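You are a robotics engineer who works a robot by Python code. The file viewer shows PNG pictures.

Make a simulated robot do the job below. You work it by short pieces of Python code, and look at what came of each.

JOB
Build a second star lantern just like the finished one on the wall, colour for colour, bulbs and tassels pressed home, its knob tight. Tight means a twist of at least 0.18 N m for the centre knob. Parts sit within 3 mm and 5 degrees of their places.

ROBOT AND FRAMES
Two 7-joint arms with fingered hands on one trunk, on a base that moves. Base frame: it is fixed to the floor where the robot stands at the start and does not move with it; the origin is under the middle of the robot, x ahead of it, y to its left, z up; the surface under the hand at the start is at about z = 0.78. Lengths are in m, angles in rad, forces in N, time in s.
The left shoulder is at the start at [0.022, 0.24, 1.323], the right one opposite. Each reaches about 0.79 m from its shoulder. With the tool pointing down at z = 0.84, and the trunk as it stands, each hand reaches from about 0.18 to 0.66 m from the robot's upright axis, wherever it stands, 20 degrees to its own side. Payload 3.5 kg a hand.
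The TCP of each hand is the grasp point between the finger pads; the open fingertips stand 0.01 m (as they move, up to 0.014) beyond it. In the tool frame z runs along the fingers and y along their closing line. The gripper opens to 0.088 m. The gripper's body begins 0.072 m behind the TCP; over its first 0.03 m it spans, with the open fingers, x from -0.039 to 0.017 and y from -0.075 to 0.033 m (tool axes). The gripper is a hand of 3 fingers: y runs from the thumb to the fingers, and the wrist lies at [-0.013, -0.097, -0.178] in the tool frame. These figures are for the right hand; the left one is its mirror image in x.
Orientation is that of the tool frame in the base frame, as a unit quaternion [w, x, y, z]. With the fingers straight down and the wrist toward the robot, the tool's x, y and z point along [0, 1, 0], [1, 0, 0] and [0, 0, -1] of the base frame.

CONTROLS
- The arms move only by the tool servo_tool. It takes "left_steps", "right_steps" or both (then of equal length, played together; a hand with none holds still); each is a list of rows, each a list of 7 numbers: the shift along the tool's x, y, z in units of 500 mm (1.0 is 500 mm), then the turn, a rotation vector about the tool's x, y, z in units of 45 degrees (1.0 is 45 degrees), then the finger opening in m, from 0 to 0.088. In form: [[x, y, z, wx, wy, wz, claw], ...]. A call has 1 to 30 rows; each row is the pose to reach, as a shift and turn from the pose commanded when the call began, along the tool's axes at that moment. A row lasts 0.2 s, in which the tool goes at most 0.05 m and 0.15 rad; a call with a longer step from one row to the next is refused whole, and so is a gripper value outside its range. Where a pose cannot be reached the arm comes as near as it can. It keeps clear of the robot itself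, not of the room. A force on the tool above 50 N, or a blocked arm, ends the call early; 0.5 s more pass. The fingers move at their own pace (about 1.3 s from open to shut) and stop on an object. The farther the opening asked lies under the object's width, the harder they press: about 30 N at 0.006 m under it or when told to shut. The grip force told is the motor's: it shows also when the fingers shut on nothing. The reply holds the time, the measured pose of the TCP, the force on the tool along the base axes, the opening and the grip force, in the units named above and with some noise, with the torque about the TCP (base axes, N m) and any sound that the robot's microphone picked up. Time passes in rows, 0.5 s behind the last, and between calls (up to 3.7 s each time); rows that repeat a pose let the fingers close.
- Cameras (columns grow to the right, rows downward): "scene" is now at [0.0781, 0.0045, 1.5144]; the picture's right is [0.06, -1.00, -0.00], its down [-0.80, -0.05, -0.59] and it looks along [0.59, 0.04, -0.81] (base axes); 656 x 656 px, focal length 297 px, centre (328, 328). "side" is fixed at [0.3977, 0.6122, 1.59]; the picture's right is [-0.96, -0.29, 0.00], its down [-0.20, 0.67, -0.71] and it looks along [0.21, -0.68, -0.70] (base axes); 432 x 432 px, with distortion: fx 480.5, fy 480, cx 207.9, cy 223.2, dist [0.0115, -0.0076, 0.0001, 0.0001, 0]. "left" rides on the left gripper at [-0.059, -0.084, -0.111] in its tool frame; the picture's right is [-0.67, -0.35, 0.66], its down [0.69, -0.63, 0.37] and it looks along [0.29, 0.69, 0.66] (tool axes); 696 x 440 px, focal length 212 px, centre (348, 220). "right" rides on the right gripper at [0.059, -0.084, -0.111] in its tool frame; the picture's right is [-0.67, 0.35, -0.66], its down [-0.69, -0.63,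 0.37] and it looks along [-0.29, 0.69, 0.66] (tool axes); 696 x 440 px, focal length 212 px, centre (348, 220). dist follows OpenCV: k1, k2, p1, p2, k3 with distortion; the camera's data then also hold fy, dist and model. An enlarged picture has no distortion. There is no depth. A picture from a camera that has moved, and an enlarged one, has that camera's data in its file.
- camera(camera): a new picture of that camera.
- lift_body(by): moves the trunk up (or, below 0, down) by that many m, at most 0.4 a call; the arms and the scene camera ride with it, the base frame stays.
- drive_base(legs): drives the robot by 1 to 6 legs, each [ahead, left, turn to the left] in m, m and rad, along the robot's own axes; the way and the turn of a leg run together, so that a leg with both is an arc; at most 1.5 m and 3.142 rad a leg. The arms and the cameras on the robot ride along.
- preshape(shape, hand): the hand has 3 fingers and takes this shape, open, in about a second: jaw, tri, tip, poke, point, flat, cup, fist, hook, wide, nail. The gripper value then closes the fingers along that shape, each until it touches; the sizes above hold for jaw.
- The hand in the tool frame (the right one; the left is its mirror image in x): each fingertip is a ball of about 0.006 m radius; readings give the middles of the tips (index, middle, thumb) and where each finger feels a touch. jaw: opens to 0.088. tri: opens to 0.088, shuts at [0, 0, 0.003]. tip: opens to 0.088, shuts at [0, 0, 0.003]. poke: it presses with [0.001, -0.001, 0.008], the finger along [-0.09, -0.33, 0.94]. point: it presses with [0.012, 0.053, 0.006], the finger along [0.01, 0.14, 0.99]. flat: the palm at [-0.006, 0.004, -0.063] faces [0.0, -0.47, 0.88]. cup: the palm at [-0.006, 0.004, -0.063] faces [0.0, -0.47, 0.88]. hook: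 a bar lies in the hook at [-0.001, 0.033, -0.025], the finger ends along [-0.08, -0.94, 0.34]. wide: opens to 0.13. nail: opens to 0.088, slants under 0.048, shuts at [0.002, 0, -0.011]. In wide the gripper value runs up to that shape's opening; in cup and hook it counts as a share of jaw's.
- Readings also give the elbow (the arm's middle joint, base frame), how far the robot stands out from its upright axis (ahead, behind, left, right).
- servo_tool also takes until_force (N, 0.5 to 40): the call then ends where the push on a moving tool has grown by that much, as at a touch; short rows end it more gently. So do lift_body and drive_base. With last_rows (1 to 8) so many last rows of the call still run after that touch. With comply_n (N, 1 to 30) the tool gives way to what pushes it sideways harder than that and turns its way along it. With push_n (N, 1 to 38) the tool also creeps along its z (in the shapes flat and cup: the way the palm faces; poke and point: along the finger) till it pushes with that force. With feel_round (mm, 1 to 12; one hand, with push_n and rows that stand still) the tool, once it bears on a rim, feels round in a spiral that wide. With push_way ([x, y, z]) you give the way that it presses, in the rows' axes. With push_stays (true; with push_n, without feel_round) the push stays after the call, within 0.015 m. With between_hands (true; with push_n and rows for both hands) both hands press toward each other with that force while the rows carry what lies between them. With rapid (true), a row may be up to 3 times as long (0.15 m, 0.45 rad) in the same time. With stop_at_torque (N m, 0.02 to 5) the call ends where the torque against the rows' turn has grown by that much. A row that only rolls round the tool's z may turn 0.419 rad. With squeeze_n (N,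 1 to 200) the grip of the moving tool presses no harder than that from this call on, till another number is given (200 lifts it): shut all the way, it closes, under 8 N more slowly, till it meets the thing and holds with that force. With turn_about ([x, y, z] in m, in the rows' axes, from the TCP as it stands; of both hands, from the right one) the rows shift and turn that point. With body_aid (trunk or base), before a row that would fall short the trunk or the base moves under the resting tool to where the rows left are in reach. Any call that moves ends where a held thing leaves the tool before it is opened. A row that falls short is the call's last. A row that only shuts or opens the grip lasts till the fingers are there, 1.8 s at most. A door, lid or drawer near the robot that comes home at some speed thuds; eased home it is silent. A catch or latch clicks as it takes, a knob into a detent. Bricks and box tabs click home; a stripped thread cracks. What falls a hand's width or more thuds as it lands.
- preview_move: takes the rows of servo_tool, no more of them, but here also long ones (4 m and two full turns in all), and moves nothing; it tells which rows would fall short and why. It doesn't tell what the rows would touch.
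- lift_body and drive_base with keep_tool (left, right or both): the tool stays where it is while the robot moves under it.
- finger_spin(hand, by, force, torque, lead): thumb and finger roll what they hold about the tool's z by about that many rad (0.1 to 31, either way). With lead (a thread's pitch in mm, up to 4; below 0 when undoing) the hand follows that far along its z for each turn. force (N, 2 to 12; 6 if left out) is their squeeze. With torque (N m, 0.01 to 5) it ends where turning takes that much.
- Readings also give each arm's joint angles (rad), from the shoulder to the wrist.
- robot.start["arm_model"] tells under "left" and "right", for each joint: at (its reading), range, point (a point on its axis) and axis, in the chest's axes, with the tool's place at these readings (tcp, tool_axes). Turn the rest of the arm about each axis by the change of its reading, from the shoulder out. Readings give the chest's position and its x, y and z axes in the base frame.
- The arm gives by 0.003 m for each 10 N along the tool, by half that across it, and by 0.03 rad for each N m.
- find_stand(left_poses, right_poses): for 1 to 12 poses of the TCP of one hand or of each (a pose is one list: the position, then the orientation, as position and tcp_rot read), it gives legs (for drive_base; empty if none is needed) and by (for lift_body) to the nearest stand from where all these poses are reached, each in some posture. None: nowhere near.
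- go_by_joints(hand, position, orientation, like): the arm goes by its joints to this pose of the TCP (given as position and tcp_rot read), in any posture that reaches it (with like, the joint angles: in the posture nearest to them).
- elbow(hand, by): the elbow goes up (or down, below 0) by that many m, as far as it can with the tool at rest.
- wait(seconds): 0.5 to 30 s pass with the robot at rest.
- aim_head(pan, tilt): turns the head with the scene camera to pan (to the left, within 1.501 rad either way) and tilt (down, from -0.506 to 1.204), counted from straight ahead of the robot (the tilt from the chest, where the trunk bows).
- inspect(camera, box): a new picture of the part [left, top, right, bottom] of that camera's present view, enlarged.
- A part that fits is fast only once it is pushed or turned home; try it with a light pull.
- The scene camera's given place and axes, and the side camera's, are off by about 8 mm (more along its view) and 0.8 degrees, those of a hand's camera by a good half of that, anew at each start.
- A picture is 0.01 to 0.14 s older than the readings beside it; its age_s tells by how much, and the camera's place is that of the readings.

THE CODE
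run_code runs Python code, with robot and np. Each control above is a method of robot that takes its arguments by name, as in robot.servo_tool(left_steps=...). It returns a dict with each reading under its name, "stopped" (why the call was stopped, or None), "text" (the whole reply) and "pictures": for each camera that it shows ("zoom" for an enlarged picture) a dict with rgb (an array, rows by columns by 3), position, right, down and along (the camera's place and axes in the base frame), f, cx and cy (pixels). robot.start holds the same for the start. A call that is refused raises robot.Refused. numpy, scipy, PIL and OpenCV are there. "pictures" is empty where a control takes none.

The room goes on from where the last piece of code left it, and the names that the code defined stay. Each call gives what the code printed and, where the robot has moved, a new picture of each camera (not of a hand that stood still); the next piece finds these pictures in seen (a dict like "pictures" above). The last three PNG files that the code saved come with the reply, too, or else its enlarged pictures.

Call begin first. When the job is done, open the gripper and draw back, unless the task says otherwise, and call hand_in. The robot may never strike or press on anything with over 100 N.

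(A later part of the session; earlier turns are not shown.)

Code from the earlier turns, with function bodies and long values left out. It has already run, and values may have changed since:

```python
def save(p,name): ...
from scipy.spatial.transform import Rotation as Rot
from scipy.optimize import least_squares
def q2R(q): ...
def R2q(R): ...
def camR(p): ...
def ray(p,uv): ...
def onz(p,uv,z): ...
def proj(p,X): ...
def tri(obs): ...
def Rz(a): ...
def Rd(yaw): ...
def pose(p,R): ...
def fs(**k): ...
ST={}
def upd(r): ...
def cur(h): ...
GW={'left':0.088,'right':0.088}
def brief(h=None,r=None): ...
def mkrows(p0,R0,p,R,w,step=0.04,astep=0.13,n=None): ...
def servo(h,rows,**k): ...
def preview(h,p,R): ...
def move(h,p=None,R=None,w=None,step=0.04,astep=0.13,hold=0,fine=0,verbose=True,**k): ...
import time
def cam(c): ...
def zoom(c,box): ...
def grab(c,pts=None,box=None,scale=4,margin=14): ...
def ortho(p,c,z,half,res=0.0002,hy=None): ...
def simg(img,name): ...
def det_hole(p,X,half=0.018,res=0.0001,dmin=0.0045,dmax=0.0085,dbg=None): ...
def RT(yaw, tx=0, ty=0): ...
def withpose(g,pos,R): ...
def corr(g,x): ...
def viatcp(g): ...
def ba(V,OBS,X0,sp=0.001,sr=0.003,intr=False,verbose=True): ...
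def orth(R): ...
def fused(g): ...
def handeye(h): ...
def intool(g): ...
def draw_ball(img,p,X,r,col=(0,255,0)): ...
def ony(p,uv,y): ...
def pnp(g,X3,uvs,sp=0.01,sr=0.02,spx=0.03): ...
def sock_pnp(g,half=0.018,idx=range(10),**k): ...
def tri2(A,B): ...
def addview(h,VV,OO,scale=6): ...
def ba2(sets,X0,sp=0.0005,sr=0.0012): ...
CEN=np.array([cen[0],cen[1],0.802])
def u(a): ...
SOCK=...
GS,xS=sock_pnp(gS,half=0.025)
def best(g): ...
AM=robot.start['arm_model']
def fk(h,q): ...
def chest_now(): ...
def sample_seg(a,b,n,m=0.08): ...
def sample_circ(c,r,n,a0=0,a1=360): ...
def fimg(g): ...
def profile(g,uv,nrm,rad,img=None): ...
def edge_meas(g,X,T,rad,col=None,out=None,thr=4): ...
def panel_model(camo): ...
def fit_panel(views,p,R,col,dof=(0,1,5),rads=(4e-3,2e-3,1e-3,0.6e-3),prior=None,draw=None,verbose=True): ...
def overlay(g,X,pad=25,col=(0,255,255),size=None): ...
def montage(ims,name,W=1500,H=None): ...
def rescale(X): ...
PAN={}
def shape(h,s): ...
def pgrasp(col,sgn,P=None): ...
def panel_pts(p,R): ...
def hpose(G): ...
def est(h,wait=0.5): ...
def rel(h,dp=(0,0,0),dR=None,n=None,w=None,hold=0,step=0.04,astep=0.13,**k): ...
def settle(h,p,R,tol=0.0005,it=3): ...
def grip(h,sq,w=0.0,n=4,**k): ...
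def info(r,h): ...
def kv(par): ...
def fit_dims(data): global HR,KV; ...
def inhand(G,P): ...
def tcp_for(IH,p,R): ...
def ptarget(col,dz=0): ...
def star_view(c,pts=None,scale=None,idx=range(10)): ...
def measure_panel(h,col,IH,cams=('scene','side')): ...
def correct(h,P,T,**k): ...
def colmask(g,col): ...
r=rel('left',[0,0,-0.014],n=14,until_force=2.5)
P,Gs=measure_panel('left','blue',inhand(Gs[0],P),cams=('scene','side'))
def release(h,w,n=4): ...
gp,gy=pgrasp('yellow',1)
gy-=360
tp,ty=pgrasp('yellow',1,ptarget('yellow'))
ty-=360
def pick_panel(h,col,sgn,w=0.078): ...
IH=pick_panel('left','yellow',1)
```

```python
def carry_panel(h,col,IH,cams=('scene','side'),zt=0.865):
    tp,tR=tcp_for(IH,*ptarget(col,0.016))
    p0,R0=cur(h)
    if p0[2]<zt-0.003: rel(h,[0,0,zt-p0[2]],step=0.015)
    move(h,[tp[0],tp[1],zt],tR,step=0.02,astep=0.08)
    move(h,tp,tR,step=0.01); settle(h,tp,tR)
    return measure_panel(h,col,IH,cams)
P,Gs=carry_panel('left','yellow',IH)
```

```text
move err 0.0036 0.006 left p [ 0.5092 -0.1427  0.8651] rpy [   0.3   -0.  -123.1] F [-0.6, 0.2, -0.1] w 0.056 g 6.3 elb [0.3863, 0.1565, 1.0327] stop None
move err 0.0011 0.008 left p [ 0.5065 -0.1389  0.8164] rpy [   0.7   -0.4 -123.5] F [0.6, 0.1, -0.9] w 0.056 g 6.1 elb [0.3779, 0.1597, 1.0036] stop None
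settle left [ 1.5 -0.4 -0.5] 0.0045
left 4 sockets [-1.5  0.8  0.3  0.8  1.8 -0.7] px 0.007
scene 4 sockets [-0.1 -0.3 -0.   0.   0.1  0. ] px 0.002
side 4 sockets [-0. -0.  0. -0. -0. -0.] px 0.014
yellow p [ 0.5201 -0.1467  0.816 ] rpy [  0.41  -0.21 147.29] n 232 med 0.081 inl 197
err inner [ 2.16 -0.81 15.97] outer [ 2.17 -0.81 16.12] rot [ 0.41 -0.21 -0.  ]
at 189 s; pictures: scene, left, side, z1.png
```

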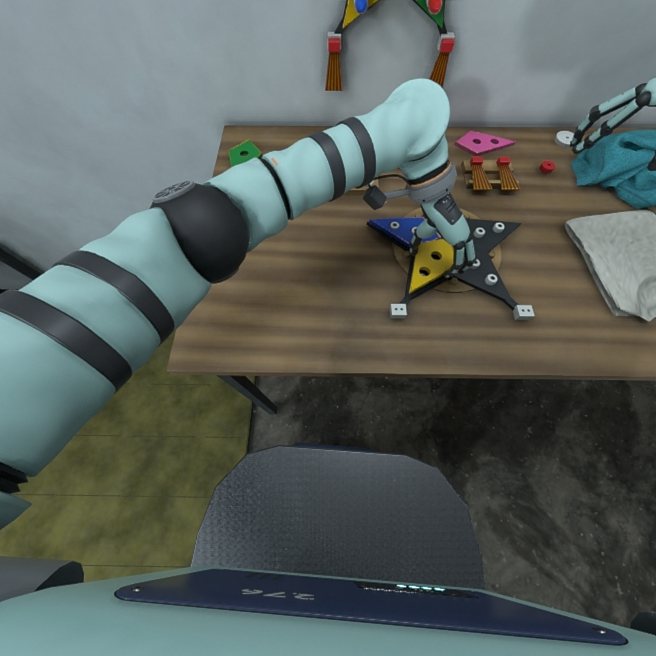

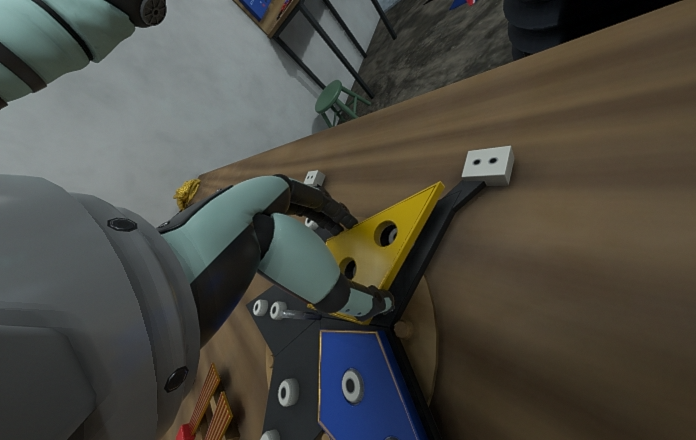

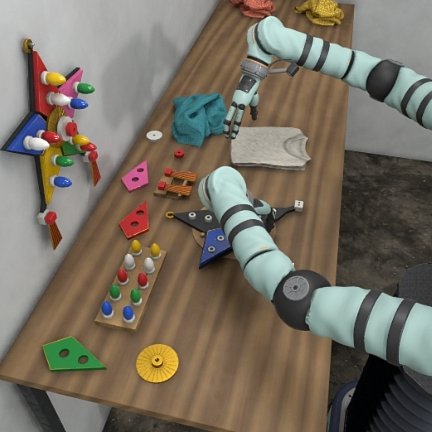

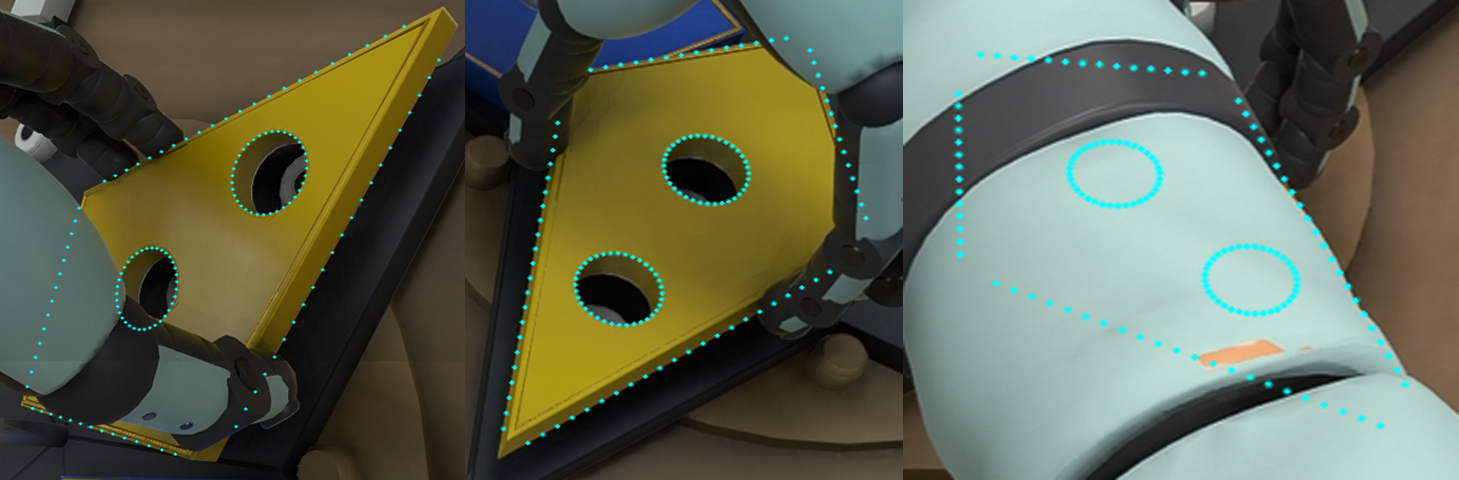

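```python
def seat_panel(h,col,P,Gs,cams=('scene',),tol=0.0008):
    IH=inhand(Gs[0],P)
    for it in range(4):
        p,R=ptarget(col,0.0125)
        if it==0: correct(h,P,(p,R),n=3)
        else:
            em=P[0]+P[1]@[0.02,0,0]-p-R@[0.02,0,0]; yaw=Rot.from_matrix(R.T@P[1]).as_euler('xyz',degrees=True)[2]
            rel(h,[-0.8*em[0],-0.8*em[1],0],Rz(-0.7*yaw) if abs(yaw)>0.4 else None)
        P,Gs=measure_panel(h,col,IH,cams)
        e=max(np.linalg.norm((P[0]+P[1]@[s,0,0]-p-R@[s,0,0])[:2]) for s in (0,0.04))
        if e<tol: break
    else:
        print('not aligned'); return P,Gs
    r=rel(h,[0,0,-0.015],n=15,until_force=2.5); brief(h); info(r,h)
    return measure_panel(h,col,IH,cams)
P,Gs=seat_panel('left','yellow',P,Gs)
```

```text
left 4 sockets [-1.4  0.2  0.4  1.9 -0.2 -1.4] px 0.008
scene 4 sockets [-0.2 -0.4 -0.1 -0.3  0.4  0.2] px 0.001
yellow p [ 0.5175 -0.1476  0.8118] rpy [ -0.12   0.17 147.24] n 228 med 0.086 inl 197
err inner [-0.45 -1.67 11.83] outer [-0.43 -1.64 11.71] rot [-0.12  0.17 -0.06]
left 4 sockets [-0.8  0.3  0.3  0.6 -0.2 -1. ] px 0.006
scene 4 sockets [-0.1 -0.3 -0.1 -0.2  0.2  0.1] px 0.003
yellow p [ 0.5178 -0.1459  0.812 ] rpy [ -0.18   0.23 147.24] n 228 med 0.098 inl 196
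err inner [-0.11 -0.02 11.98] outer [-0.09  0.01 11.82] rot [-0.18  0.23 -0.05]
left p [ 0.5059 -0.1379  0.8021] rpy [   0.6   -0.1 -123.1] F [0.3, 0.7, 0.1] w 0.0557 g 5.8 elb [0.3736, 0.1556, 0.9931] stop stopped in row 15 (left hand): the force on the tool changed by as much as was asked; the commanded pose now lies on the row's line, as far along as the tool got
['left_touch: [[-0.0049, 0.027, 0.0037], [0.0087, 0.0333, 0.0043], [0.001, -0.0306, 0.0026]]']
left 5 sockets [-0.8  0.3  0.9  1.3 -0.1 -1.3] px 0.008
scene 8 sockets [-0.1 -0.2 -0.1  0.1  0.   0.1] px 0.005
yellow p [ 0.5184 -0.1458  0.7999] rpy [ -1.45  -0.27 147.42] n 214 med 0.141 inl 141
err inner [ 0.47  0.08 -0.1 ] outer [0.42 0.01 0.09] rot [-1.45 -0.27  0.12]
at 196 s; pictures: scene, left, side, z1.png
```

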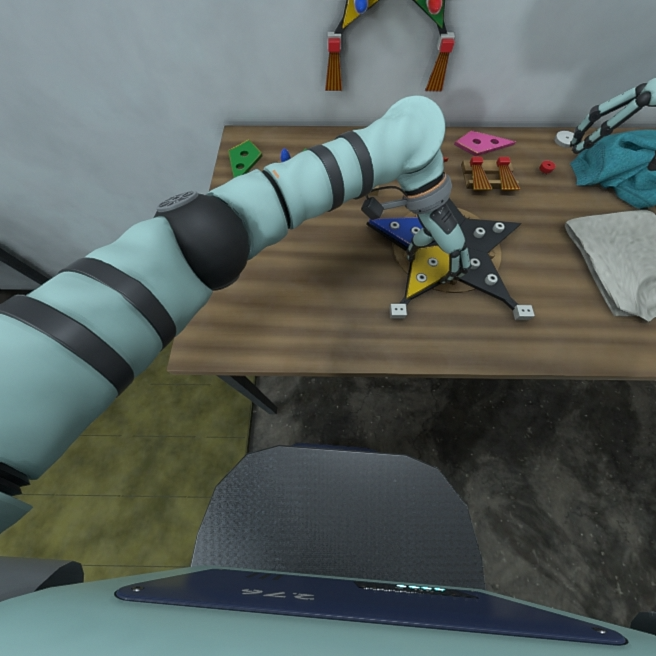

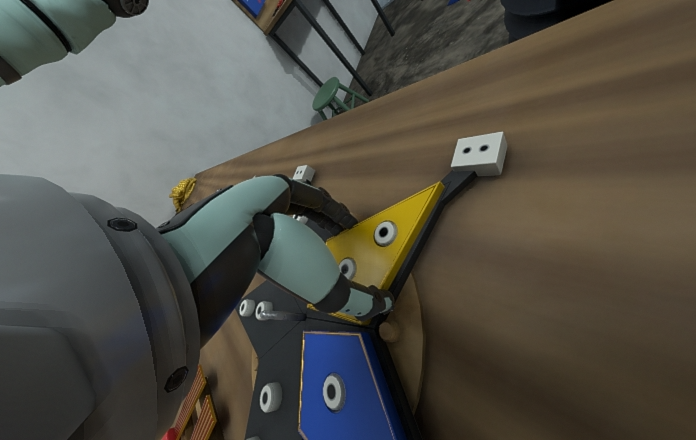

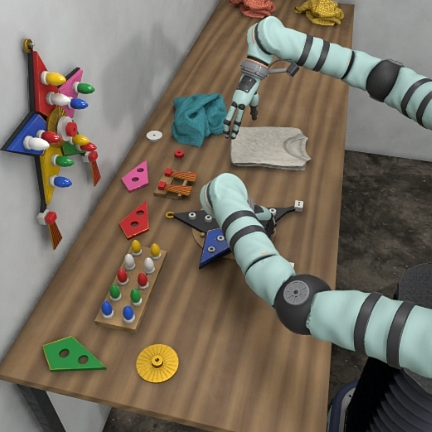

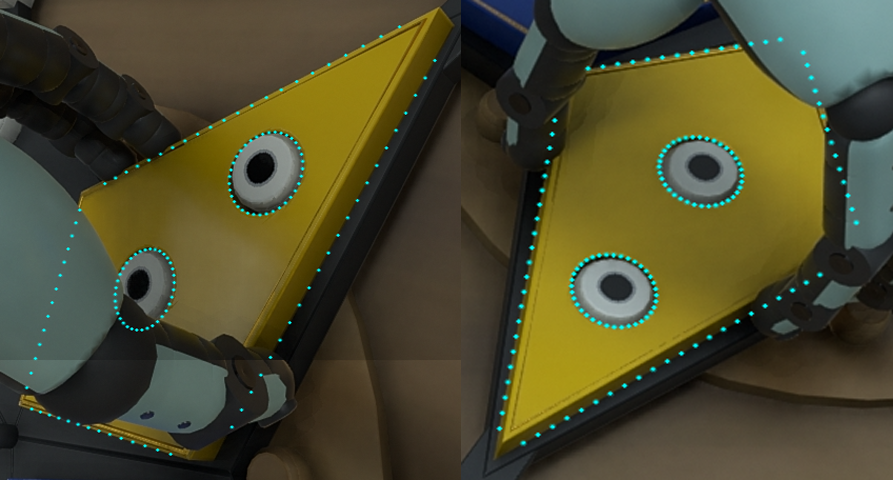

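```python
release('left',0.070); rel('left',[0,0,0.015],n=3); rel('left',[0,0,0.07],step=0.025)
move('left',[0.48,0.12,0.93],Rd(-50))
def chest_at(d):
    ds=[-0.395,-0.275,-0.185,-0.165,-0.095]; x=np.interp(d,ds,[-0.0239,-0.0013,0.0311,0.0417,0.0744]); z=np.interp(d,ds,[1.3208,1.1994,1.1052,1.0842,1.0009]); pt=np.interp(d,ds,[0.7,5.07,11.2,12.95,19.8])
    return np.array([x,0,z]),Rot.from_euler('y',pt,degrees=True).as_matrix()
def ik(h,p,R,stand,q0=None):
    bx,by,bh,d=stand; cp,cR=chest_at(d); cp=Rz(bh)@cp+[bx,by,0]; cR=Rz(bh)@cR
    pc=cR.T@(np.array(p)-cp); Rc=cR.T@R; lo,hi=np.array(AM[h]['range']).T; lo=lo+0.06; hi=hi-0.06; lo[3]=0.35
    q0=np.clip(np.array([1.2,0.9,-0.7,1.5,2.0,-1.5,0.0]) if q0 is None else np.array(q0),lo+1e-3,hi-1e-3)
    def res(q):
        pp,RR,pts,_=fk(h,q); return np.r_[pp-pc,0.2*Rot.from_matrix(RR@Rc.T).as_rotvec(),0.0005*(q-q0)]
    s=least_squares(res,q0,bounds=(lo,hi),max_nfev=60); pts=fk(h,s.x)[2]@cR.T+cp
    return np.linalg.norm(s.fun[:6]),s.x,pts
def check(h,stand,tg):
    print('stand',stand)
    for n,(p,R) in tg.items():
        e,q,pts=ik(h,p,R,stand); print('  ',n,'err %.4f'%e,q.round(2),'elb',pts[3].round(2))
gp,gy=pgrasp('green',1); tp,ty=pgrasp('green',1,ptarget('green')); print(gp,gy-360,tp,ty)
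tg=dict(gpick=([gp[0],gp[1],0.79],Rd(gy)),gup=([gp[0],gp[1],0.865],Rd(gy)),gplace=([tp[0],tp[1],0.80],Rd(ty)),ros=([0.614,0.206,0.795],Rd(-20)),cen=([*CEN[:2],0.82],Rd(-40)),bulbB=([0.745,0.14,0.815],Rd(-42)),bulbY=([0.755,-0.027,0.815],Rd(-42)),s3=([*SOCK[3][:2],0.82],Rd(-42)),s7=([*SOCK[7][:2],0.82],Rd(-42)))
t=time.time()
for st in [(0.04,0.08,-40,-0.165),(0.04,0.08,-25,-0.165)]: check('left',st,tg)
print(time.time()-t)
```

```text
open 0.0699 [1.0, -0.3, -1.0]
move err 0.0049 0.007 left p [0.4814 0.119  0.9346] rpy [  0.4  -0.  -50.2] F [0.3, 1.2, 0.1] w 0.0699 g 0.0 elb [0.3007, 0.4594, 1.0813] stop None
[0.7755 0.2411 0.788 ] -92.34599839707283 [ 0.5124 -0.2266  0.8   ] -50.70472475689493
stand (0.04, 0.08, -40, -0.165)
   gpick err 0.0000 [ 0.47  1.26 -0.04  0.87  2.39 -1.74 -0.95] elb [0.51 0.36 0.99]
   gup err 0.0000 [ 0.46  1.37  0.04  0.96  2.48 -1.86 -0.77] elb [0.51 0.38 1.02]
   gplace err 0.0000 [ 1.01  0.58 -0.77  1.81  1.02 -1.76  1.44] elb [0.51 0.13 0.91]
   ros err 0.0000 [ 1.05  2.08 -1.64  2.33  0.47 -0.67  1.97] elb [0.44 0.42 1.19]
   cen err 0.0000 [ 0.99  0.74 -0.72  1.86  1.11 -1.81  1.57] elb [0.53 0.17 0.93]
   bulbB err 0.0000 [ 0.18  1.19  0.15  1.7   1.49 -1.25  0.43] elb [0.47 0.4  0.97]
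   bulbY err 0.0000 [ 0.81  1.14 -0.51  1.54  1.32 -1.21  0.77] elb [0.54 0.29 0.99]
   s3 err 0.0000 [ 1.22  0.54 -0.79  1.37  1.04 -1.57  1.32] elb [0.52 0.08 0.96]
   s7 err 0.0000 [ 0.88  0.81 -0.77  2.25  1.18 -2.06  1.87] elb [0.52 0.21 0.92]
stand (0.04, 0.08, -25, -0.165)
   gpick err 0.0000 [ 1.08  0.97 -0.43  0.56  2.25 -1.79 -1.  ] elb [0.51 0.34 1.  ]
   gup err 0.0000 [ 1.12  1.08 -0.42  0.72  2.34 -1.91 -0.78] elb [0.51 0.36 1.03]
   gplace err 0.0000 [ 1.28  0.32 -1.01  1.49  1.02 -1.53  1.31] elb [0.48 0.14 0.95]
   ros err 0.0000 [ 0.24  1.29 -0.22  2.16  1.1  -1.33  1.27] elb [0.38 0.5  0.98]
   cen err 0.0000 [ 1.25  0.44 -0.91  1.55  1.06 -1.65  1.41] elb [0.49 0.18 0.95]
   bulbB err 0.0000 [ 0.84  1.15 -0.55  1.52  1.49 -1.14  0.45] elb [0.47 0.41 0.99]
   bulbY err 0.0000 [ 1.18  0.77 -0.75  1.23  1.29 -1.22  0.64] elb [0.51 0.27 0.98]
   s3 err 0.0000 [ 1.56  0.2  -1.12  0.89  1.15 -1.23  1.14] elb [0.47 0.08 1.02]
   s7 err 0.0000 [ 1.08  0.51 -0.91  1.99  1.11 -1.95  1.67] elb [0.48 0.22 0.92]
8.575362205505371
at 203 s; pictures: scene, left, side
```

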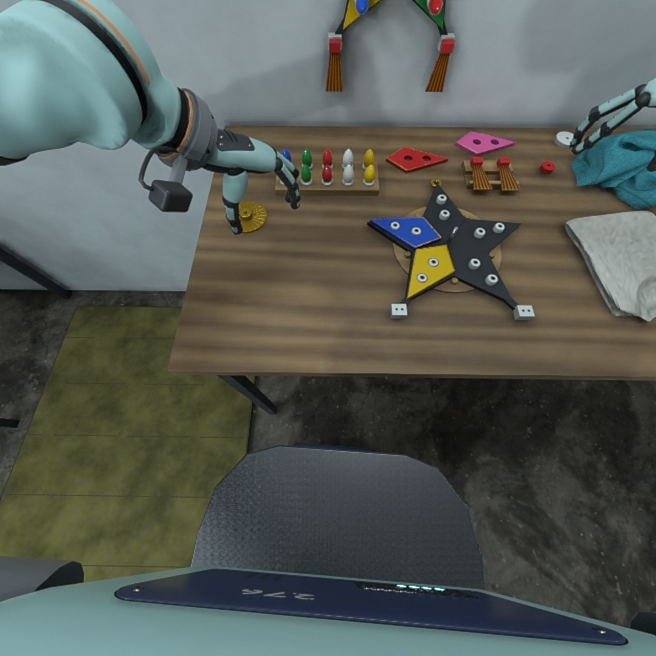

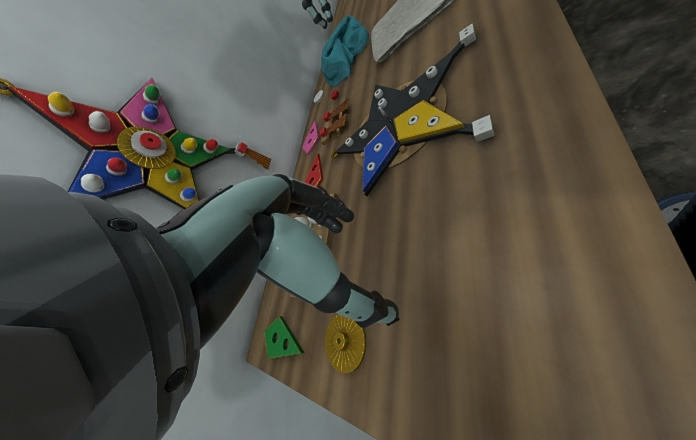

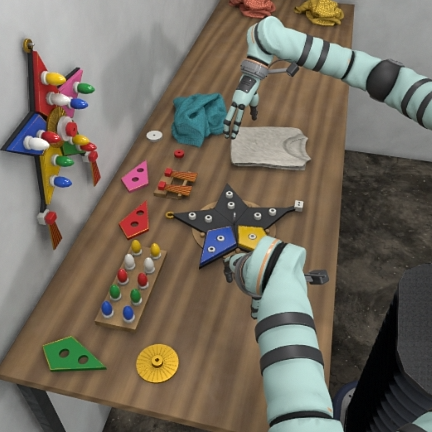

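```python
r=upd(robot.drive_base(legs=[[0.0,0.07,0.0],[0,0,-0.558]])); print(r['stopped'],ST['robot x, y, heading']); brief()
def drive_to(x,y,hd,**k):
    bx,by,bh=ST['robot x, y, heading']; d=Rz(-np.degrees(bh))@[x-bx,y-by,0]; dh=np.radians(hd)-bh
    legs=[]
    if np.linalg.norm(d)>0.004: legs.append([float(d[0]),float(d[1]),0.0])
    if abs(dh)>0.02: legs.append([0.0,0.0,float(dh)])
    r=upd(robot.drive_base(legs=legs,**k)); print(r['stopped'],ST['robot x, y, heading'],[l for l in r['text'].split('\n') if ':' not in l or l.split(':')[0] not in ST]); return r
drive_to(0.033,0.07,np.degrees(ST['robot x, y, heading'][2]))
upd(robot.aim_head(pan=0.3,tilt=0.65))
Gc=star_view('scene'); Gl=star_view('left')
```

```text
stopped in leg 2: the robot was blocked (the scanner: something stands in the base's way); the commanded pose is now the measured one [0.001, 0.0666, -0.117]
left p [0.4901 0.1328 0.9333] rpy [  0.4   0.1 -56.8] F [0.8, 0.5, -0.1] w 0.0699 g 0.1 elb [0.3537, 0.4918, 1.0799] stop stopped in leg 2: the robot was blocked (the scanner: something stands in the base's way); the commanded pose is now the measured one
right p [ 0.5541 -0.3471  0.9524] rpy [ 0.2 -0.2 62.8] F [0.0, -0.2, -0.6] w 0.0867 g 0.1 elb [0.2398, -0.4255, 1.0624] stop stopped in leg 2: the robot was blocked (the scanner: something stands in the base's way); the commanded pose is now the measured one
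None [0.033, 0.0709, -0.117] []
scene 9 sockets [-0.1  0.2 -0.3 -0.3 -0.   0.1] px 0.004
left 10 sockets [ 0.2  0.3  0.5  0.8  0.8 -1.5] px 0.006
at 209 s; pictures: scene, right, left, side, 510_zoom.png, 511_zoom.png, 513_zoom.png
```

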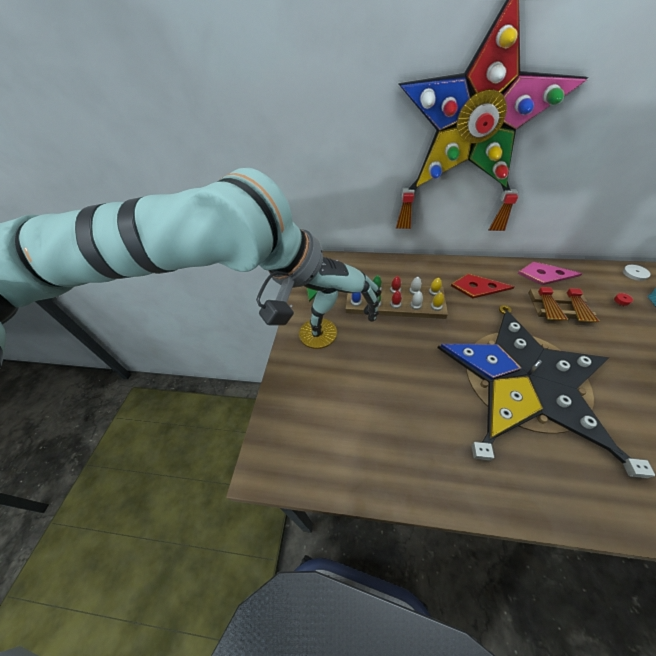

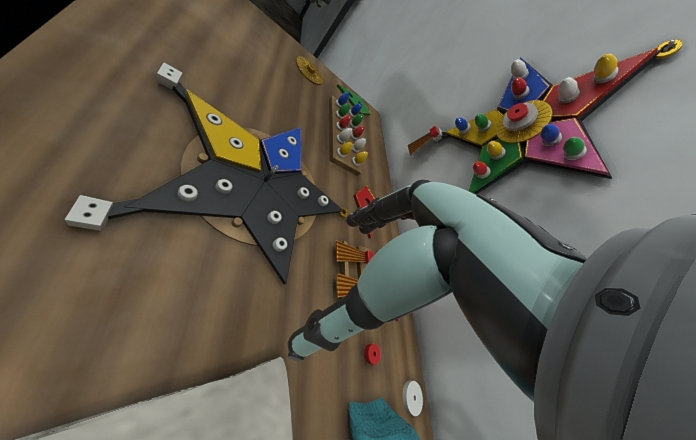

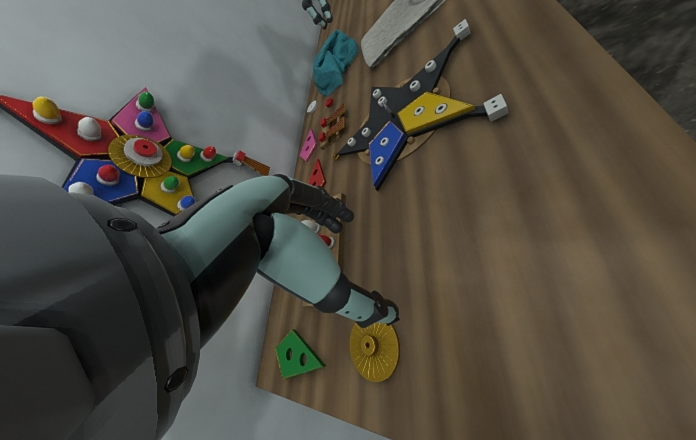

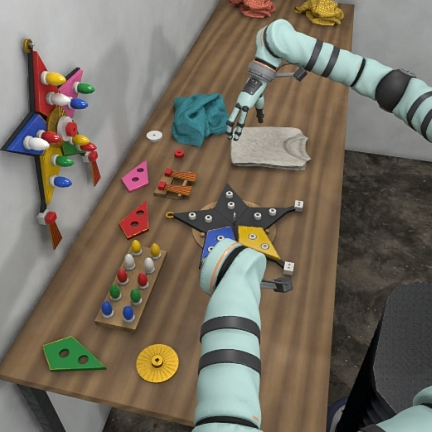

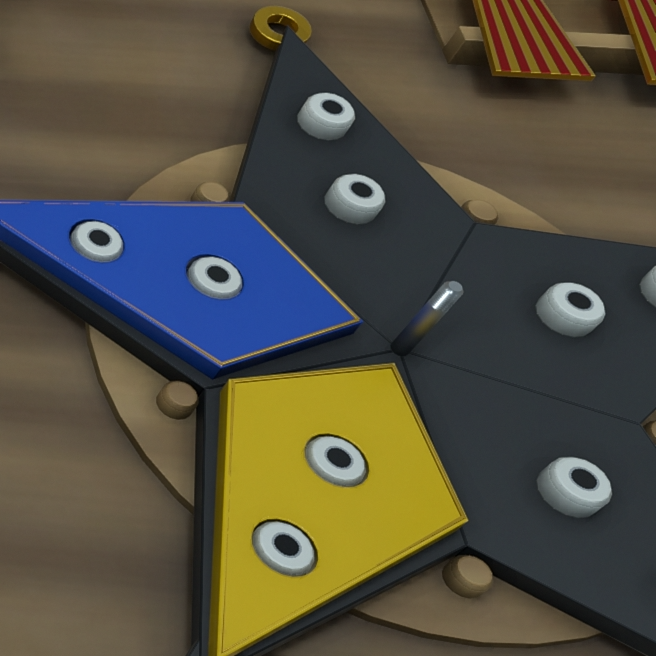

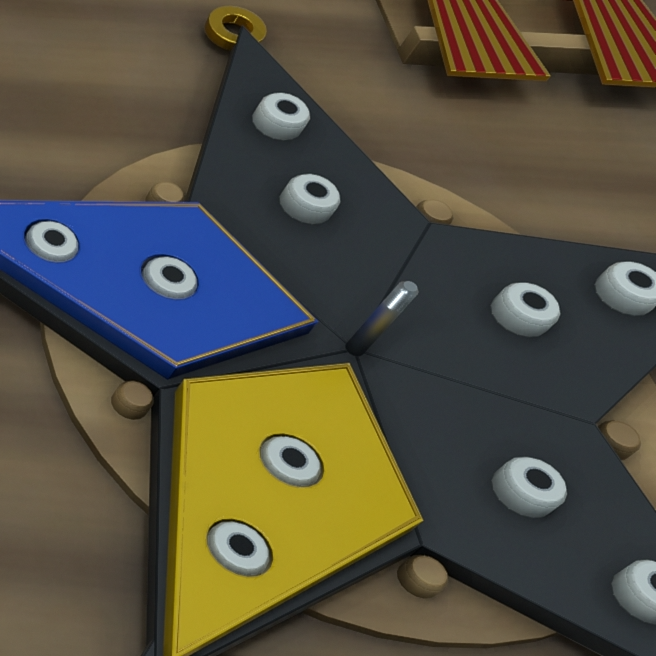

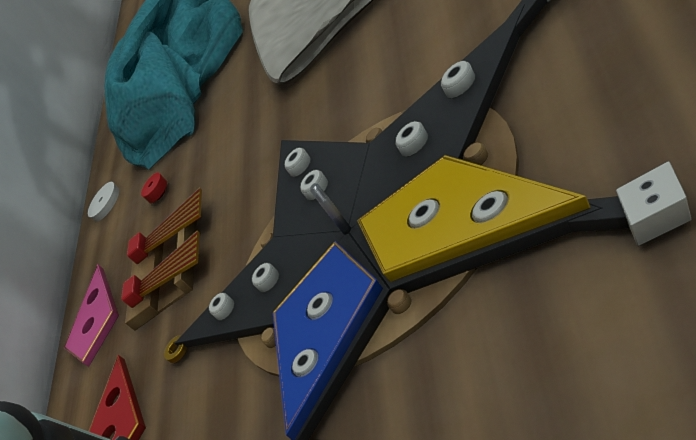

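```python
ims=[]
upd(robot.aim_head(pan=0.9,tilt=1.2)); c1=cam('scene'); ims.append(c1['rgb'])
upd(robot.aim_head(pan=-0.9,tilt=1.2)); c2=cam('scene'); ims.append(c2['rgb'])
montage([np.asarray(i) for i in ims],'z1.png')
upd(robot.aim_head(pan=0.1,tilt=0.7))
move('left',[0.33,0.42,0.93],Rd(-75))
```

```text
move err 0.0028 0.006 left p [0.3318 0.4184 0.9315] rpy [ -0.   -0.3 -74.9] F [-0.6, -0.6, 0.5] w 0.0699 g 0.0 elb [0.0495, 0.5462, 1.2166] stop None
at 217 s; pictures: scene, left, side, z1.png
```

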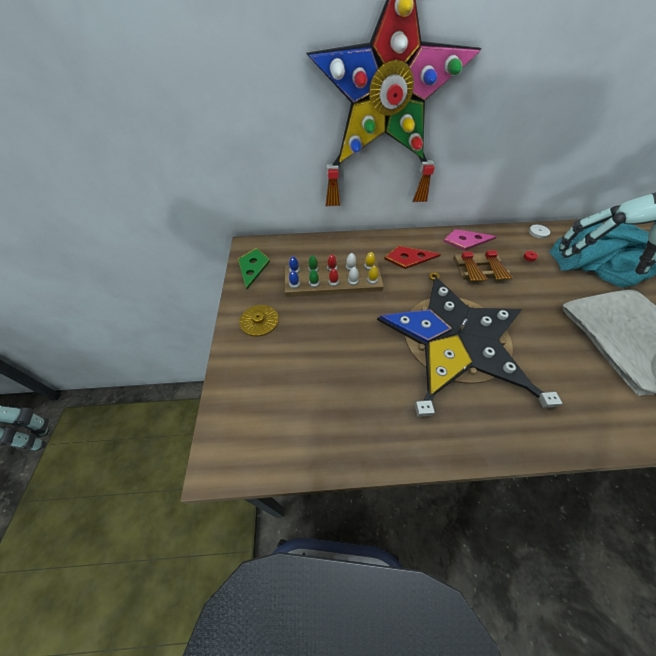

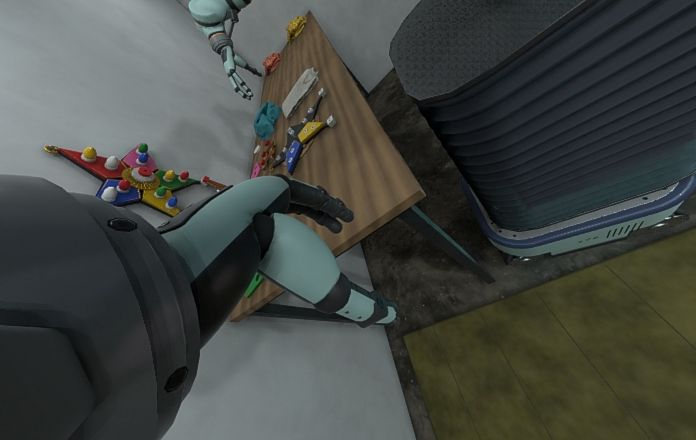

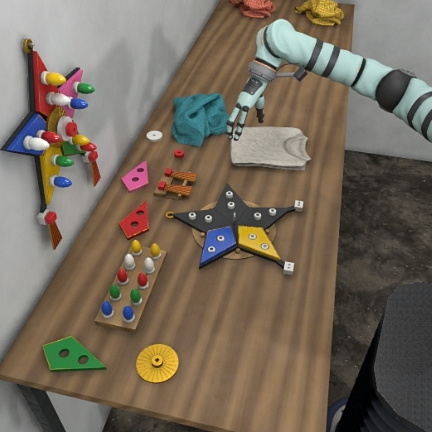

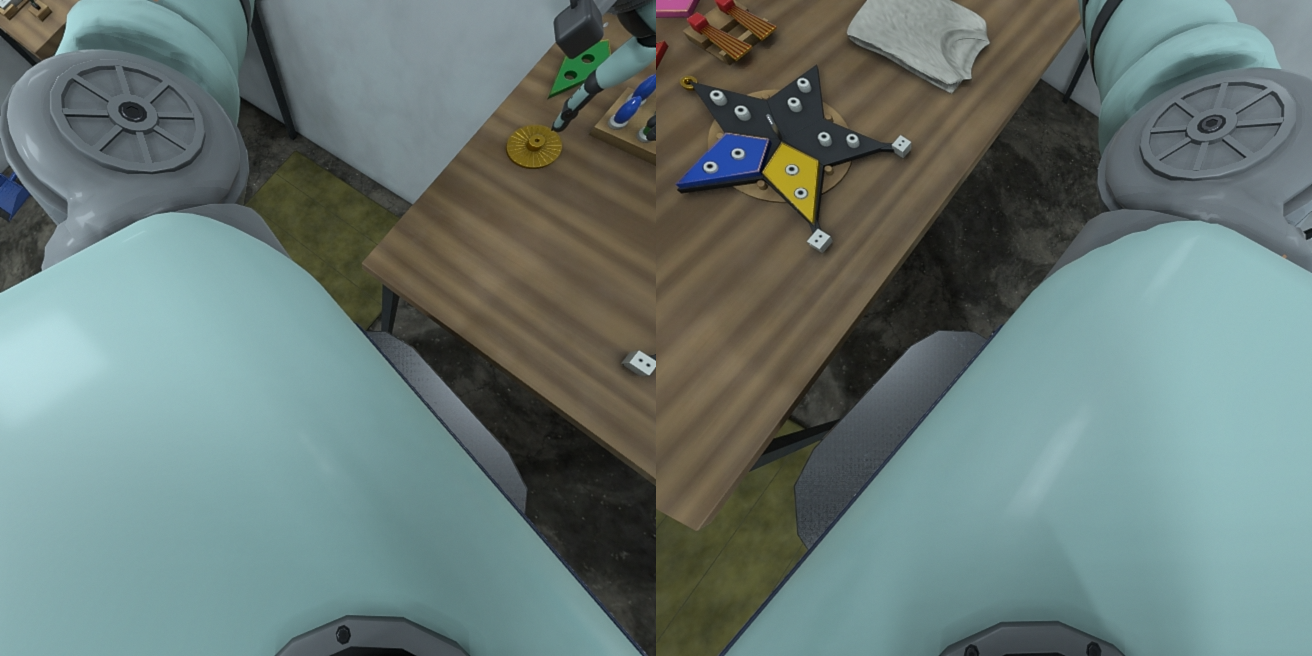

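```python
g=seen['left']; g=dict(g); g['cam']='left'; g['tcp']=cur('left'); G=best(g)
print('leg foot',onz(G,(490,281),0.0),'mat',onz(G,(403,337),0.0),onz(G,(550,281),0.0),onz(G,(695,226),0.0))
for uv in [(465,182),(480,220),(500,243),(530,250),(600,232),(690,195)]: print(uv,onz(G,uv,0.15),onz(G,uv,0.2))
for uv in [(510,260),(560,258),(665,222)]: print(uv,onz(G,uv,0.03))
print(ST['stands out'],ST['left_joint angles'])
tg2={k:tg[k] for k in ('gpick','gup','gplace')}
tg2['gpickR']=([gp[0],gp[1],0.79],Rd(gy)@Rot.from_euler('y',-15,degrees=True).as_matrix())
for st in [(0.033,0.071,-6.7,-0.165),(0.033,0.071,-6.7,-0.095),(0.033,0.071,-6.7,-0.03),(0.05,0.0,-35,-0.165),(0.05,0.0,-35,-0.11),(0.05,-0.05,-45,-0.11)]: check('left',st,tg2)
```

```text
leg foot [0.352  0.2557 0.    ] mat [0.8079 0.3615 0.    ] [0.1827 0.3204 0.    ] [-0.1805  0.2971  0.    ]
(465, 182) [ 0.223  -0.1241  0.15  ] [ 0.2247 -0.0899  0.2   ]
(480, 220) [0.2575 0.0678 0.15  ] [0.2573 0.0912 0.2   ]
(500, 243) [0.2456 0.181  0.15  ] [0.246  0.1981 0.2   ]
(530, 250) [0.1848 0.2403 0.15  ] [0.1887 0.2541 0.2   ]
(600, 232) [0.0193 0.2629 0.15  ] [0.0324 0.2755 0.2   ]
(690, 195) [-0.1631  0.2545  0.15  ] [-0.1399  0.2675  0.2   ]
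(510, 260) [0.2493 0.2152 0.03  ]
(560, 258) [0.1192 0.2671 0.03  ]
(665, 222) [-0.1355  0.2684  0.03  ]
[0.637, 0.257, 0.546, 0.536] [1.447, 2.529, -1.602, 2.37, 2.834, -1.131, -1.145]
stand (0.033, 0.071, -6.7, -0.165)
   gpick err 0.0390 [ 1.52  0.65 -1.43  0.35  2.8  -1.43 -1.26] elb [0.46 0.34 1.04]
   gup err 0.0317 [ 1.62  0.69 -1.38  0.35  2.8  -1.6  -1.12] elb [0.46 0.34 1.07]
   gplace err 0.0000 [ 1.54 -0.06 -1.17  1.02  1.11 -1.21  1.02] elb [0.4  0.14 0.99]
   gpickR err 0.0714 [ 1.52  0.65 -1.4   0.35  2.8  -1.56 -1.06] elb [0.46 0.33 1.04]
stand (0.033, 0.071, -6.7, -0.095)
   gpick err 0.0080 [ 1.74  0.74 -1.3   0.35  2.8  -1.75 -1.03] elb [0.49 0.34 0.99]
   gup err 0.0081 [ 1.85  0.77 -1.24  0.35  2.8  -1.9  -0.88] elb [0.49 0.34 1.02]
   gplace err 0.0000 [ 1.74  0.04 -1.06  1.27  1.24 -1.52  1.22] elb [0.45 0.14 0.94]
   gpickR err 0.0407 [ 1.73  0.73 -1.24  0.35  2.8  -1.89 -0.82] elb [0.49 0.33 0.98]
stand (0.033, 0.071, -6.7, -0.03)
   gpick err 0.0080 [ 1.74  0.74 -1.3   0.35  2.8  -1.75 -1.03] elb [0.49 0.34 0.99]
   gup err 0.0081 [ 1.85  0.77 -1.24  0.35  2.8  -1.9  -0.88] elb [0.49 0.34 1.02]
   gplace err 0.0000 [ 1.74  0.04 -1.06  1.27  1.24 -1.52  1.22] elb [0.45 0.14 0.94]
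   gpickR err 0.0407 [ 1.73  0.73 -1.24  0.35  2.8  -1.89 -0.82] elb [0.49 0.33 0.98]
stand (0.05, 0.0, -35, -0.165)
   gpick err 0.0000 [ 0.62  1.26 -0.14  0.65  2.46 -1.88 -1.08] elb [0.51 0.3  1.  ]
   gup err 0.0000 [ 0.61  1.38 -0.1   0.77  2.57 -1.99 -0.89] elb [0.51 0.32 1.03]
   gplace err 0.0000 [ 0.92  0.67 -0.78  2.03  1.05 -1.79  1.45] elb [0.51 0.13 0.9 ]
   gpickR err 0.0205 [ 0.93  1.25 -0.71  0.35  2.8  -2.05 -1.  ] elb [0.54 0.26 1.02]
stand (0.05, 0.0, -35, -0.11)
   gpick err 0.0000 [ 0.45  1.37  0.16  0.91  2.54 -2.   -0.85] elb [0.51 0.33 0.95]
   gup err 0.0000 [ 0.51  1.49  0.18  0.91  2.68 -2.14 -0.68] elb [0.51 0.33 0.99]
   gplace err 0.0000 [ 1.19  0.82 -0.81  2.2   1.34 -1.96  1.71] elb [0.57 0.11 0.89]
   gpickR err 0.0029 [ 1.02  1.34 -0.42  0.35  2.8  -2.39 -0.73] elb [0.56 0.25 0.98]
stand (0.05, -0.05, -45, -0.11)
   gpick err 0.0000 [ 0.08  1.4   0.6   0.6   2.61 -2.23 -0.98] elb [0.52 0.24 0.96]
   gup err 0.0000 [ 0.08  1.49  0.77  0.6   2.71 -2.48 -0.71] elb [0.53 0.24 1.  ]
   gplace err 0.0073 [ 0.62  0.4  -0.04  2.45  1.59 -2.8   1.65] elb [0.45 0.02 0.75]
   gpickR err 0.0202 [ 0.52  1.36  0.85  0.35  2.3  -2.8  -0.54] elb [0.56 0.19 0.97]
at 217 s; pictures: none, as the robot has not moved
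```

```python
move('left',[0.50,0.25,0.95],Rd(-60)); print(ST['left_joint angles'])
r=drive_to(0.025,-0.01,np.degrees(ST['robot x, y, heading'][2]))
if not r['stopped']: r=drive_to(*ST['robot x, y, heading'][:2],-35)
if not r['stopped']: r=drive_to(0.045,-0.005,-35)
upd(robot.aim_head(pan=0.5,tilt=0.7)); brief(); print(ST['left_joint angles'])
```

```text
move err 0.0008 0.007 left p [0.5    0.2499 0.9492] rpy [ -0.    0.4 -60.1] F [0.1, -0.6, 0.6] w 0.0699 g 0.1 elb [0.2781, 0.5632, 1.1611] stop None
[1.447, 1.724, -1.14, 2.241, 2.079, -0.942, 0.166]
None [0.0253, -0.0139, -0.118] []
None [0.0252, -0.011, -0.615] []
None [0.0453, -0.0075, -0.615] []
left p [ 0.5405 -0.0747  0.9491] rpy [  0.2   0.1 -88.7] F [-0.5, 0.2, 1.1] w 0.0699 g 0.0 elb [0.4933, 0.3089, 1.1584] stop None
right p [ 0.3307 -0.6373  0.9514] rpy [-0.  -0.2 34.2] F [-0.2, -0.2, -0.1] w 0.0867 g 0.0 elb [0.0146, -0.5565, 1.0614] stop None
[1.445, 1.721, -1.14, 2.236, 2.079, -0.941, 0.161]
at 225 s; pictures: scene, right, left, side
```

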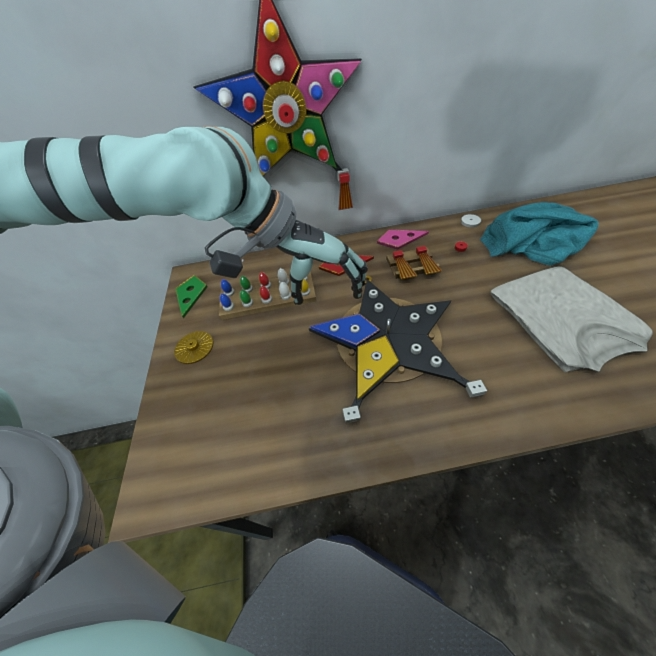

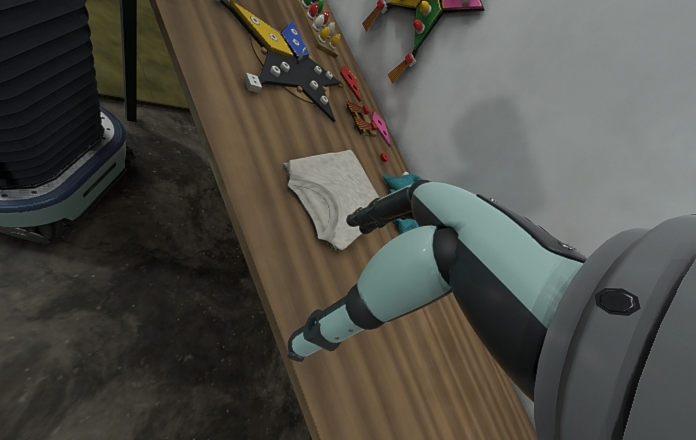

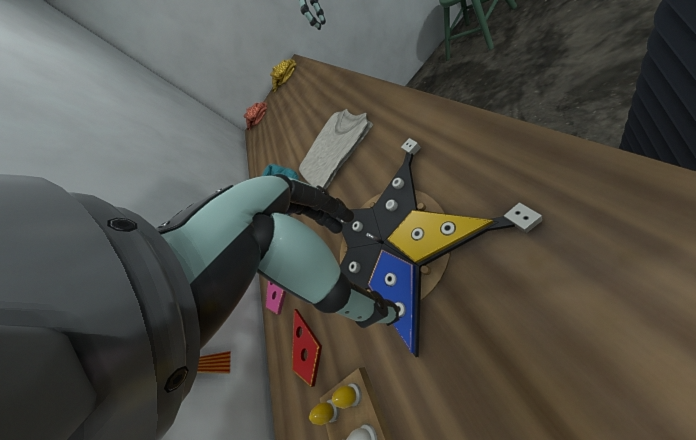

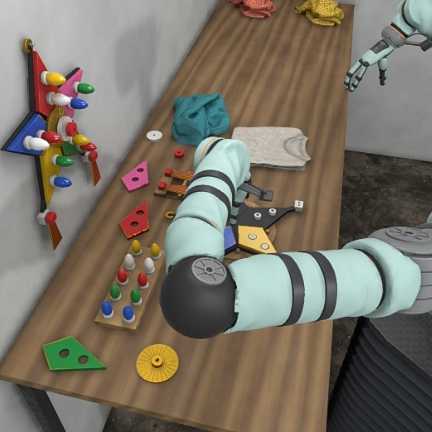

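```python
gp,gy=pgrasp('green',1)
preview('left',[gp[0],gp[1],0.88],Rd(gy))
move('left',[gp[0],gp[1],0.88],Rd(gy),w=0.078); print(ST['left_joint angles'])
preview('left',[gp[0],gp[1],0.787],Rd(gy))
upd(robot.wait(seconds=0.5))
G=best(grab('left',panel_pts(*PAN['green']),margin=8,scale=4)); fit_panel([G],*PAN['green'],'green')
IH=pick_panel('left','green',1)
```

```text
every row is in reach
left fingertips at the last pose, as now bent (base frame): [[0.766, 0.2, 0.876], [0.78, 0.2, 0.875], [0.777, 0.283, 0.876]]
move err 0.0050 0.013 left p [0.7768 0.2427 0.8755] rpy [ -0.6  -0.5 -92.3] F [0.7, 0.0, -0.5] w 0.0777 g 0.1 elb [0.5131, 0.289, 1.0199] stop None
[0.726, 1.274, 0.187, 0.648, 2.374, -2.274, -0.75]
every row is in reach
left fingertips at the last pose, as now bent (base frame): [[0.765, 0.195, 0.787], [0.779, 0.195, 0.787], [0.776, 0.286, 0.788]]
green p [0.7879 0.24   0.788 ] rpy [  0.    0.  177.6] n 129 med 0.072 inl 108
move err 0.0044 0.001 left p [0.7737 0.2389 0.8133] rpy [  0.    0.  -92.4] F [-0.3, 1.2, 0.1] w 0.0777 g 0.1 elb [0.5018, 0.2874, 0.9918] stop None
settle left [-0.1  0.5  0.5] 0.0015
touch [0.7753 0.2405 0.7899] True
grip 0.0573 6.6 [[-0.0077, 0.0318, 0.0026], [0.0071, 0.0382, 0.0031], [-0.0005, -0.0338, 0.0032]] [-1.3, 0.2, 1.9] ['left_touch: [[-0.0045, 0.0284, 0.0035], [0.0095, 0.0358, 0.0068], [0.0011, -0.0297, 0.0024]]', 'stops so far: 1']
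left p [0.7757 0.2407 0.8099] rpy [  0.    0.  -92.4] F [-0.4, -0.1, 0.0] w 0.0567 g 5.9 elb [0.5064, 0.2792, 0.9915] stop None
['left_mean force: [0.16, 0.05, 0.06]', 'left_touch: [[-0.0056, 0.0281, 0.0033], [0.0094, 0.0341, 0.0037], [0.0008, -0.03, 0.002]]']
green p [0.7892 0.2385 0.8063] rpy [  0.31  -0.32 177.43] n 104 med 0.052 inl 92
green p [0.7906 0.2394 0.8063] rpy [  0.31  -0.32 177.27] n 124 med 0.11 inl 97
[0.0146 0.0016 0.0023] [-179.6316    0.3095 -179.7686]
at 242 s; pictures: scene, left, side, z1.png
```

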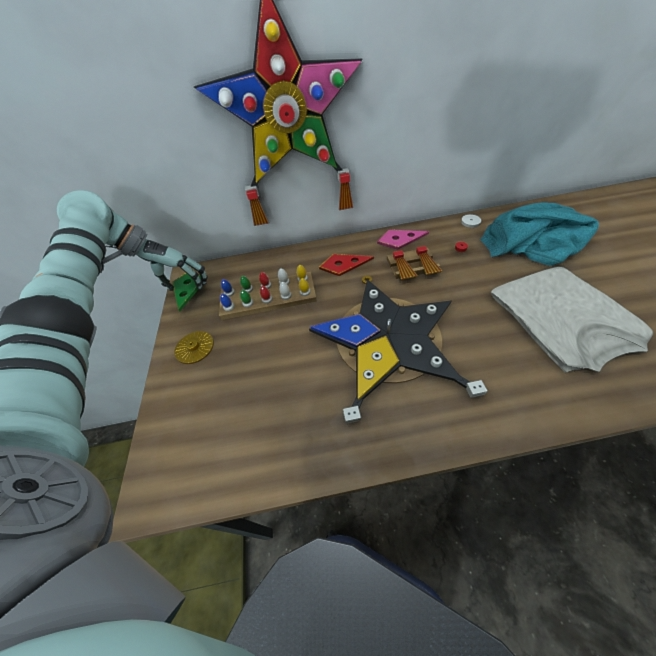

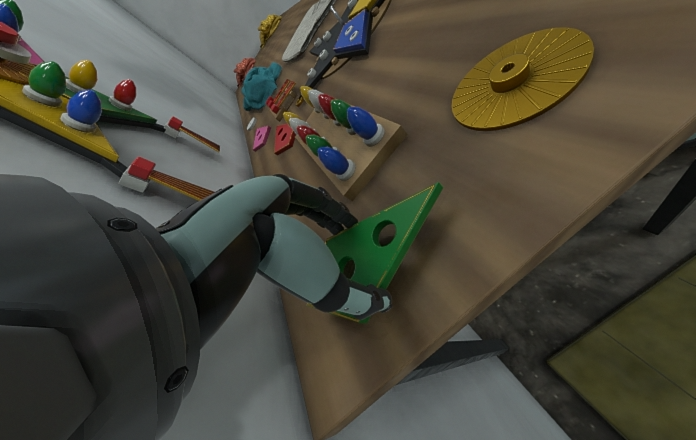

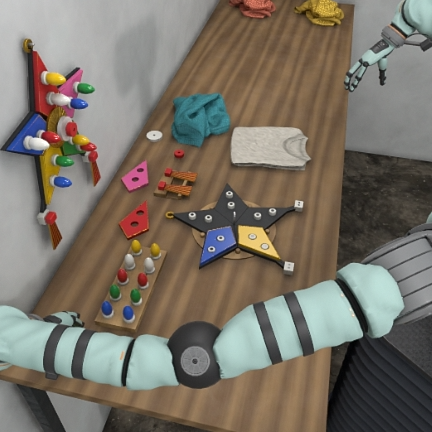

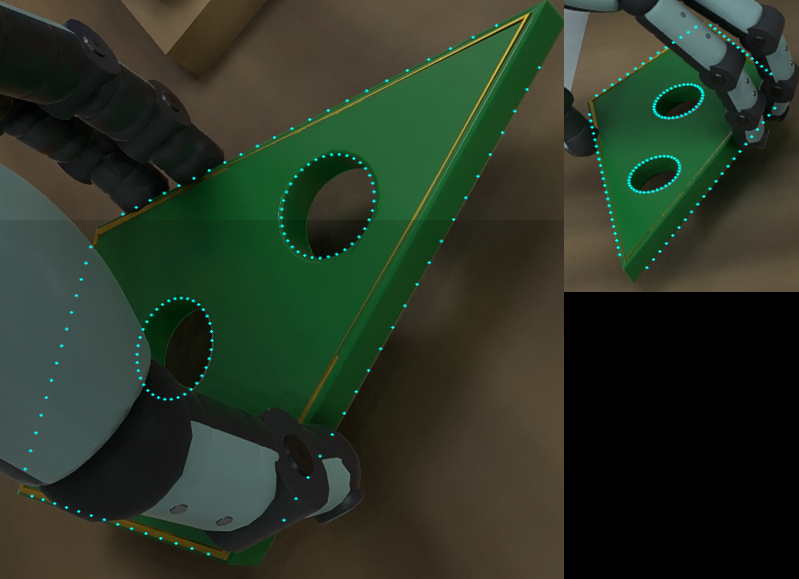

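```python
def keep_elbow(h,zmin=0.99):
    ez=ST[h+'_elbow'][2]
    if ez<zmin:
        upd(robot.elbow(hand=h,by=float(zmin+0.03-ez))); print('elbow',ST[h+'_elbow'],ST[h+'_joint angles'])
tp,tR=tcp_for(IH,*ptarget('green',0.016))
rel('left',[0,0,0.068],step=0.015)
preview('left',[tp[0],tp[1],0.875],tR)
move('left',[tp[0],tp[1],0.875],tR,step=0.025,astep=0.08); keep_elbow('left')
P,Gs=carry_panel('left','green',IH,zt=0.86)
```

```text
every row is in reach
left fingertips at the last pose, as now bent (base frame): [[0.525, -0.256, 0.873], [0.54, -0.251, 0.873], [0.488, -0.201, 0.873]]
move err 0.0012 0.007 left p [ 0.5089 -0.2264  0.8757] rpy [  0.    0.1 -50.6] F [0.3, 0.0, -0.7] w 0.0578 g 5.9 elb [0.5259, 0.1138, 0.9433] stop None
elbow [0.556, 0.1237, 1.0214] [1.295, 0.93, -0.99, 2.131, 1.351, -1.731, 1.679]
move err 0.0035 0.009 left p [ 0.5132 -0.2273  0.8595] rpy [  0.5   0.8 -50.6] F [-0.9, 0.2, 0.2] w 0.0551 g 4.8 elb [0.5542, 0.1255, 1.0084] stop None
move err 0.0015 0.006 left p [ 0.5086 -0.2276  0.8186] rpy [  0.3   0.4 -50.1] F [0.2, -0.1, 0.0] w 0.0548 g 6.0 elb [0.5448, 0.1286, 0.986] stop None
settle left [-0.2  0.5 -1. ] 0.0039
left 4 sockets [-1.   0.5  0.8  1.9  0.1 -1.1] px 0.006
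scene 2 sockets [ 0.  -0.1  0.3 -0.  -0.2 -0.1] px 0.0
side 4 sockets [-0.1 -0.   0.2 -0.  -0.   0.1] px 0.057
green p [ 0.5231 -0.2177  0.8168] rpy [  -1.5     0.73 -138.08] n 194 med 0.126 inl 138
err inner [ 1.01  1.   16.77] outer [ 2.2  -0.39 16.25] rot [-1.5   0.73  2.62]
at 256 s; pictures: scene, left, side, z1.png
```

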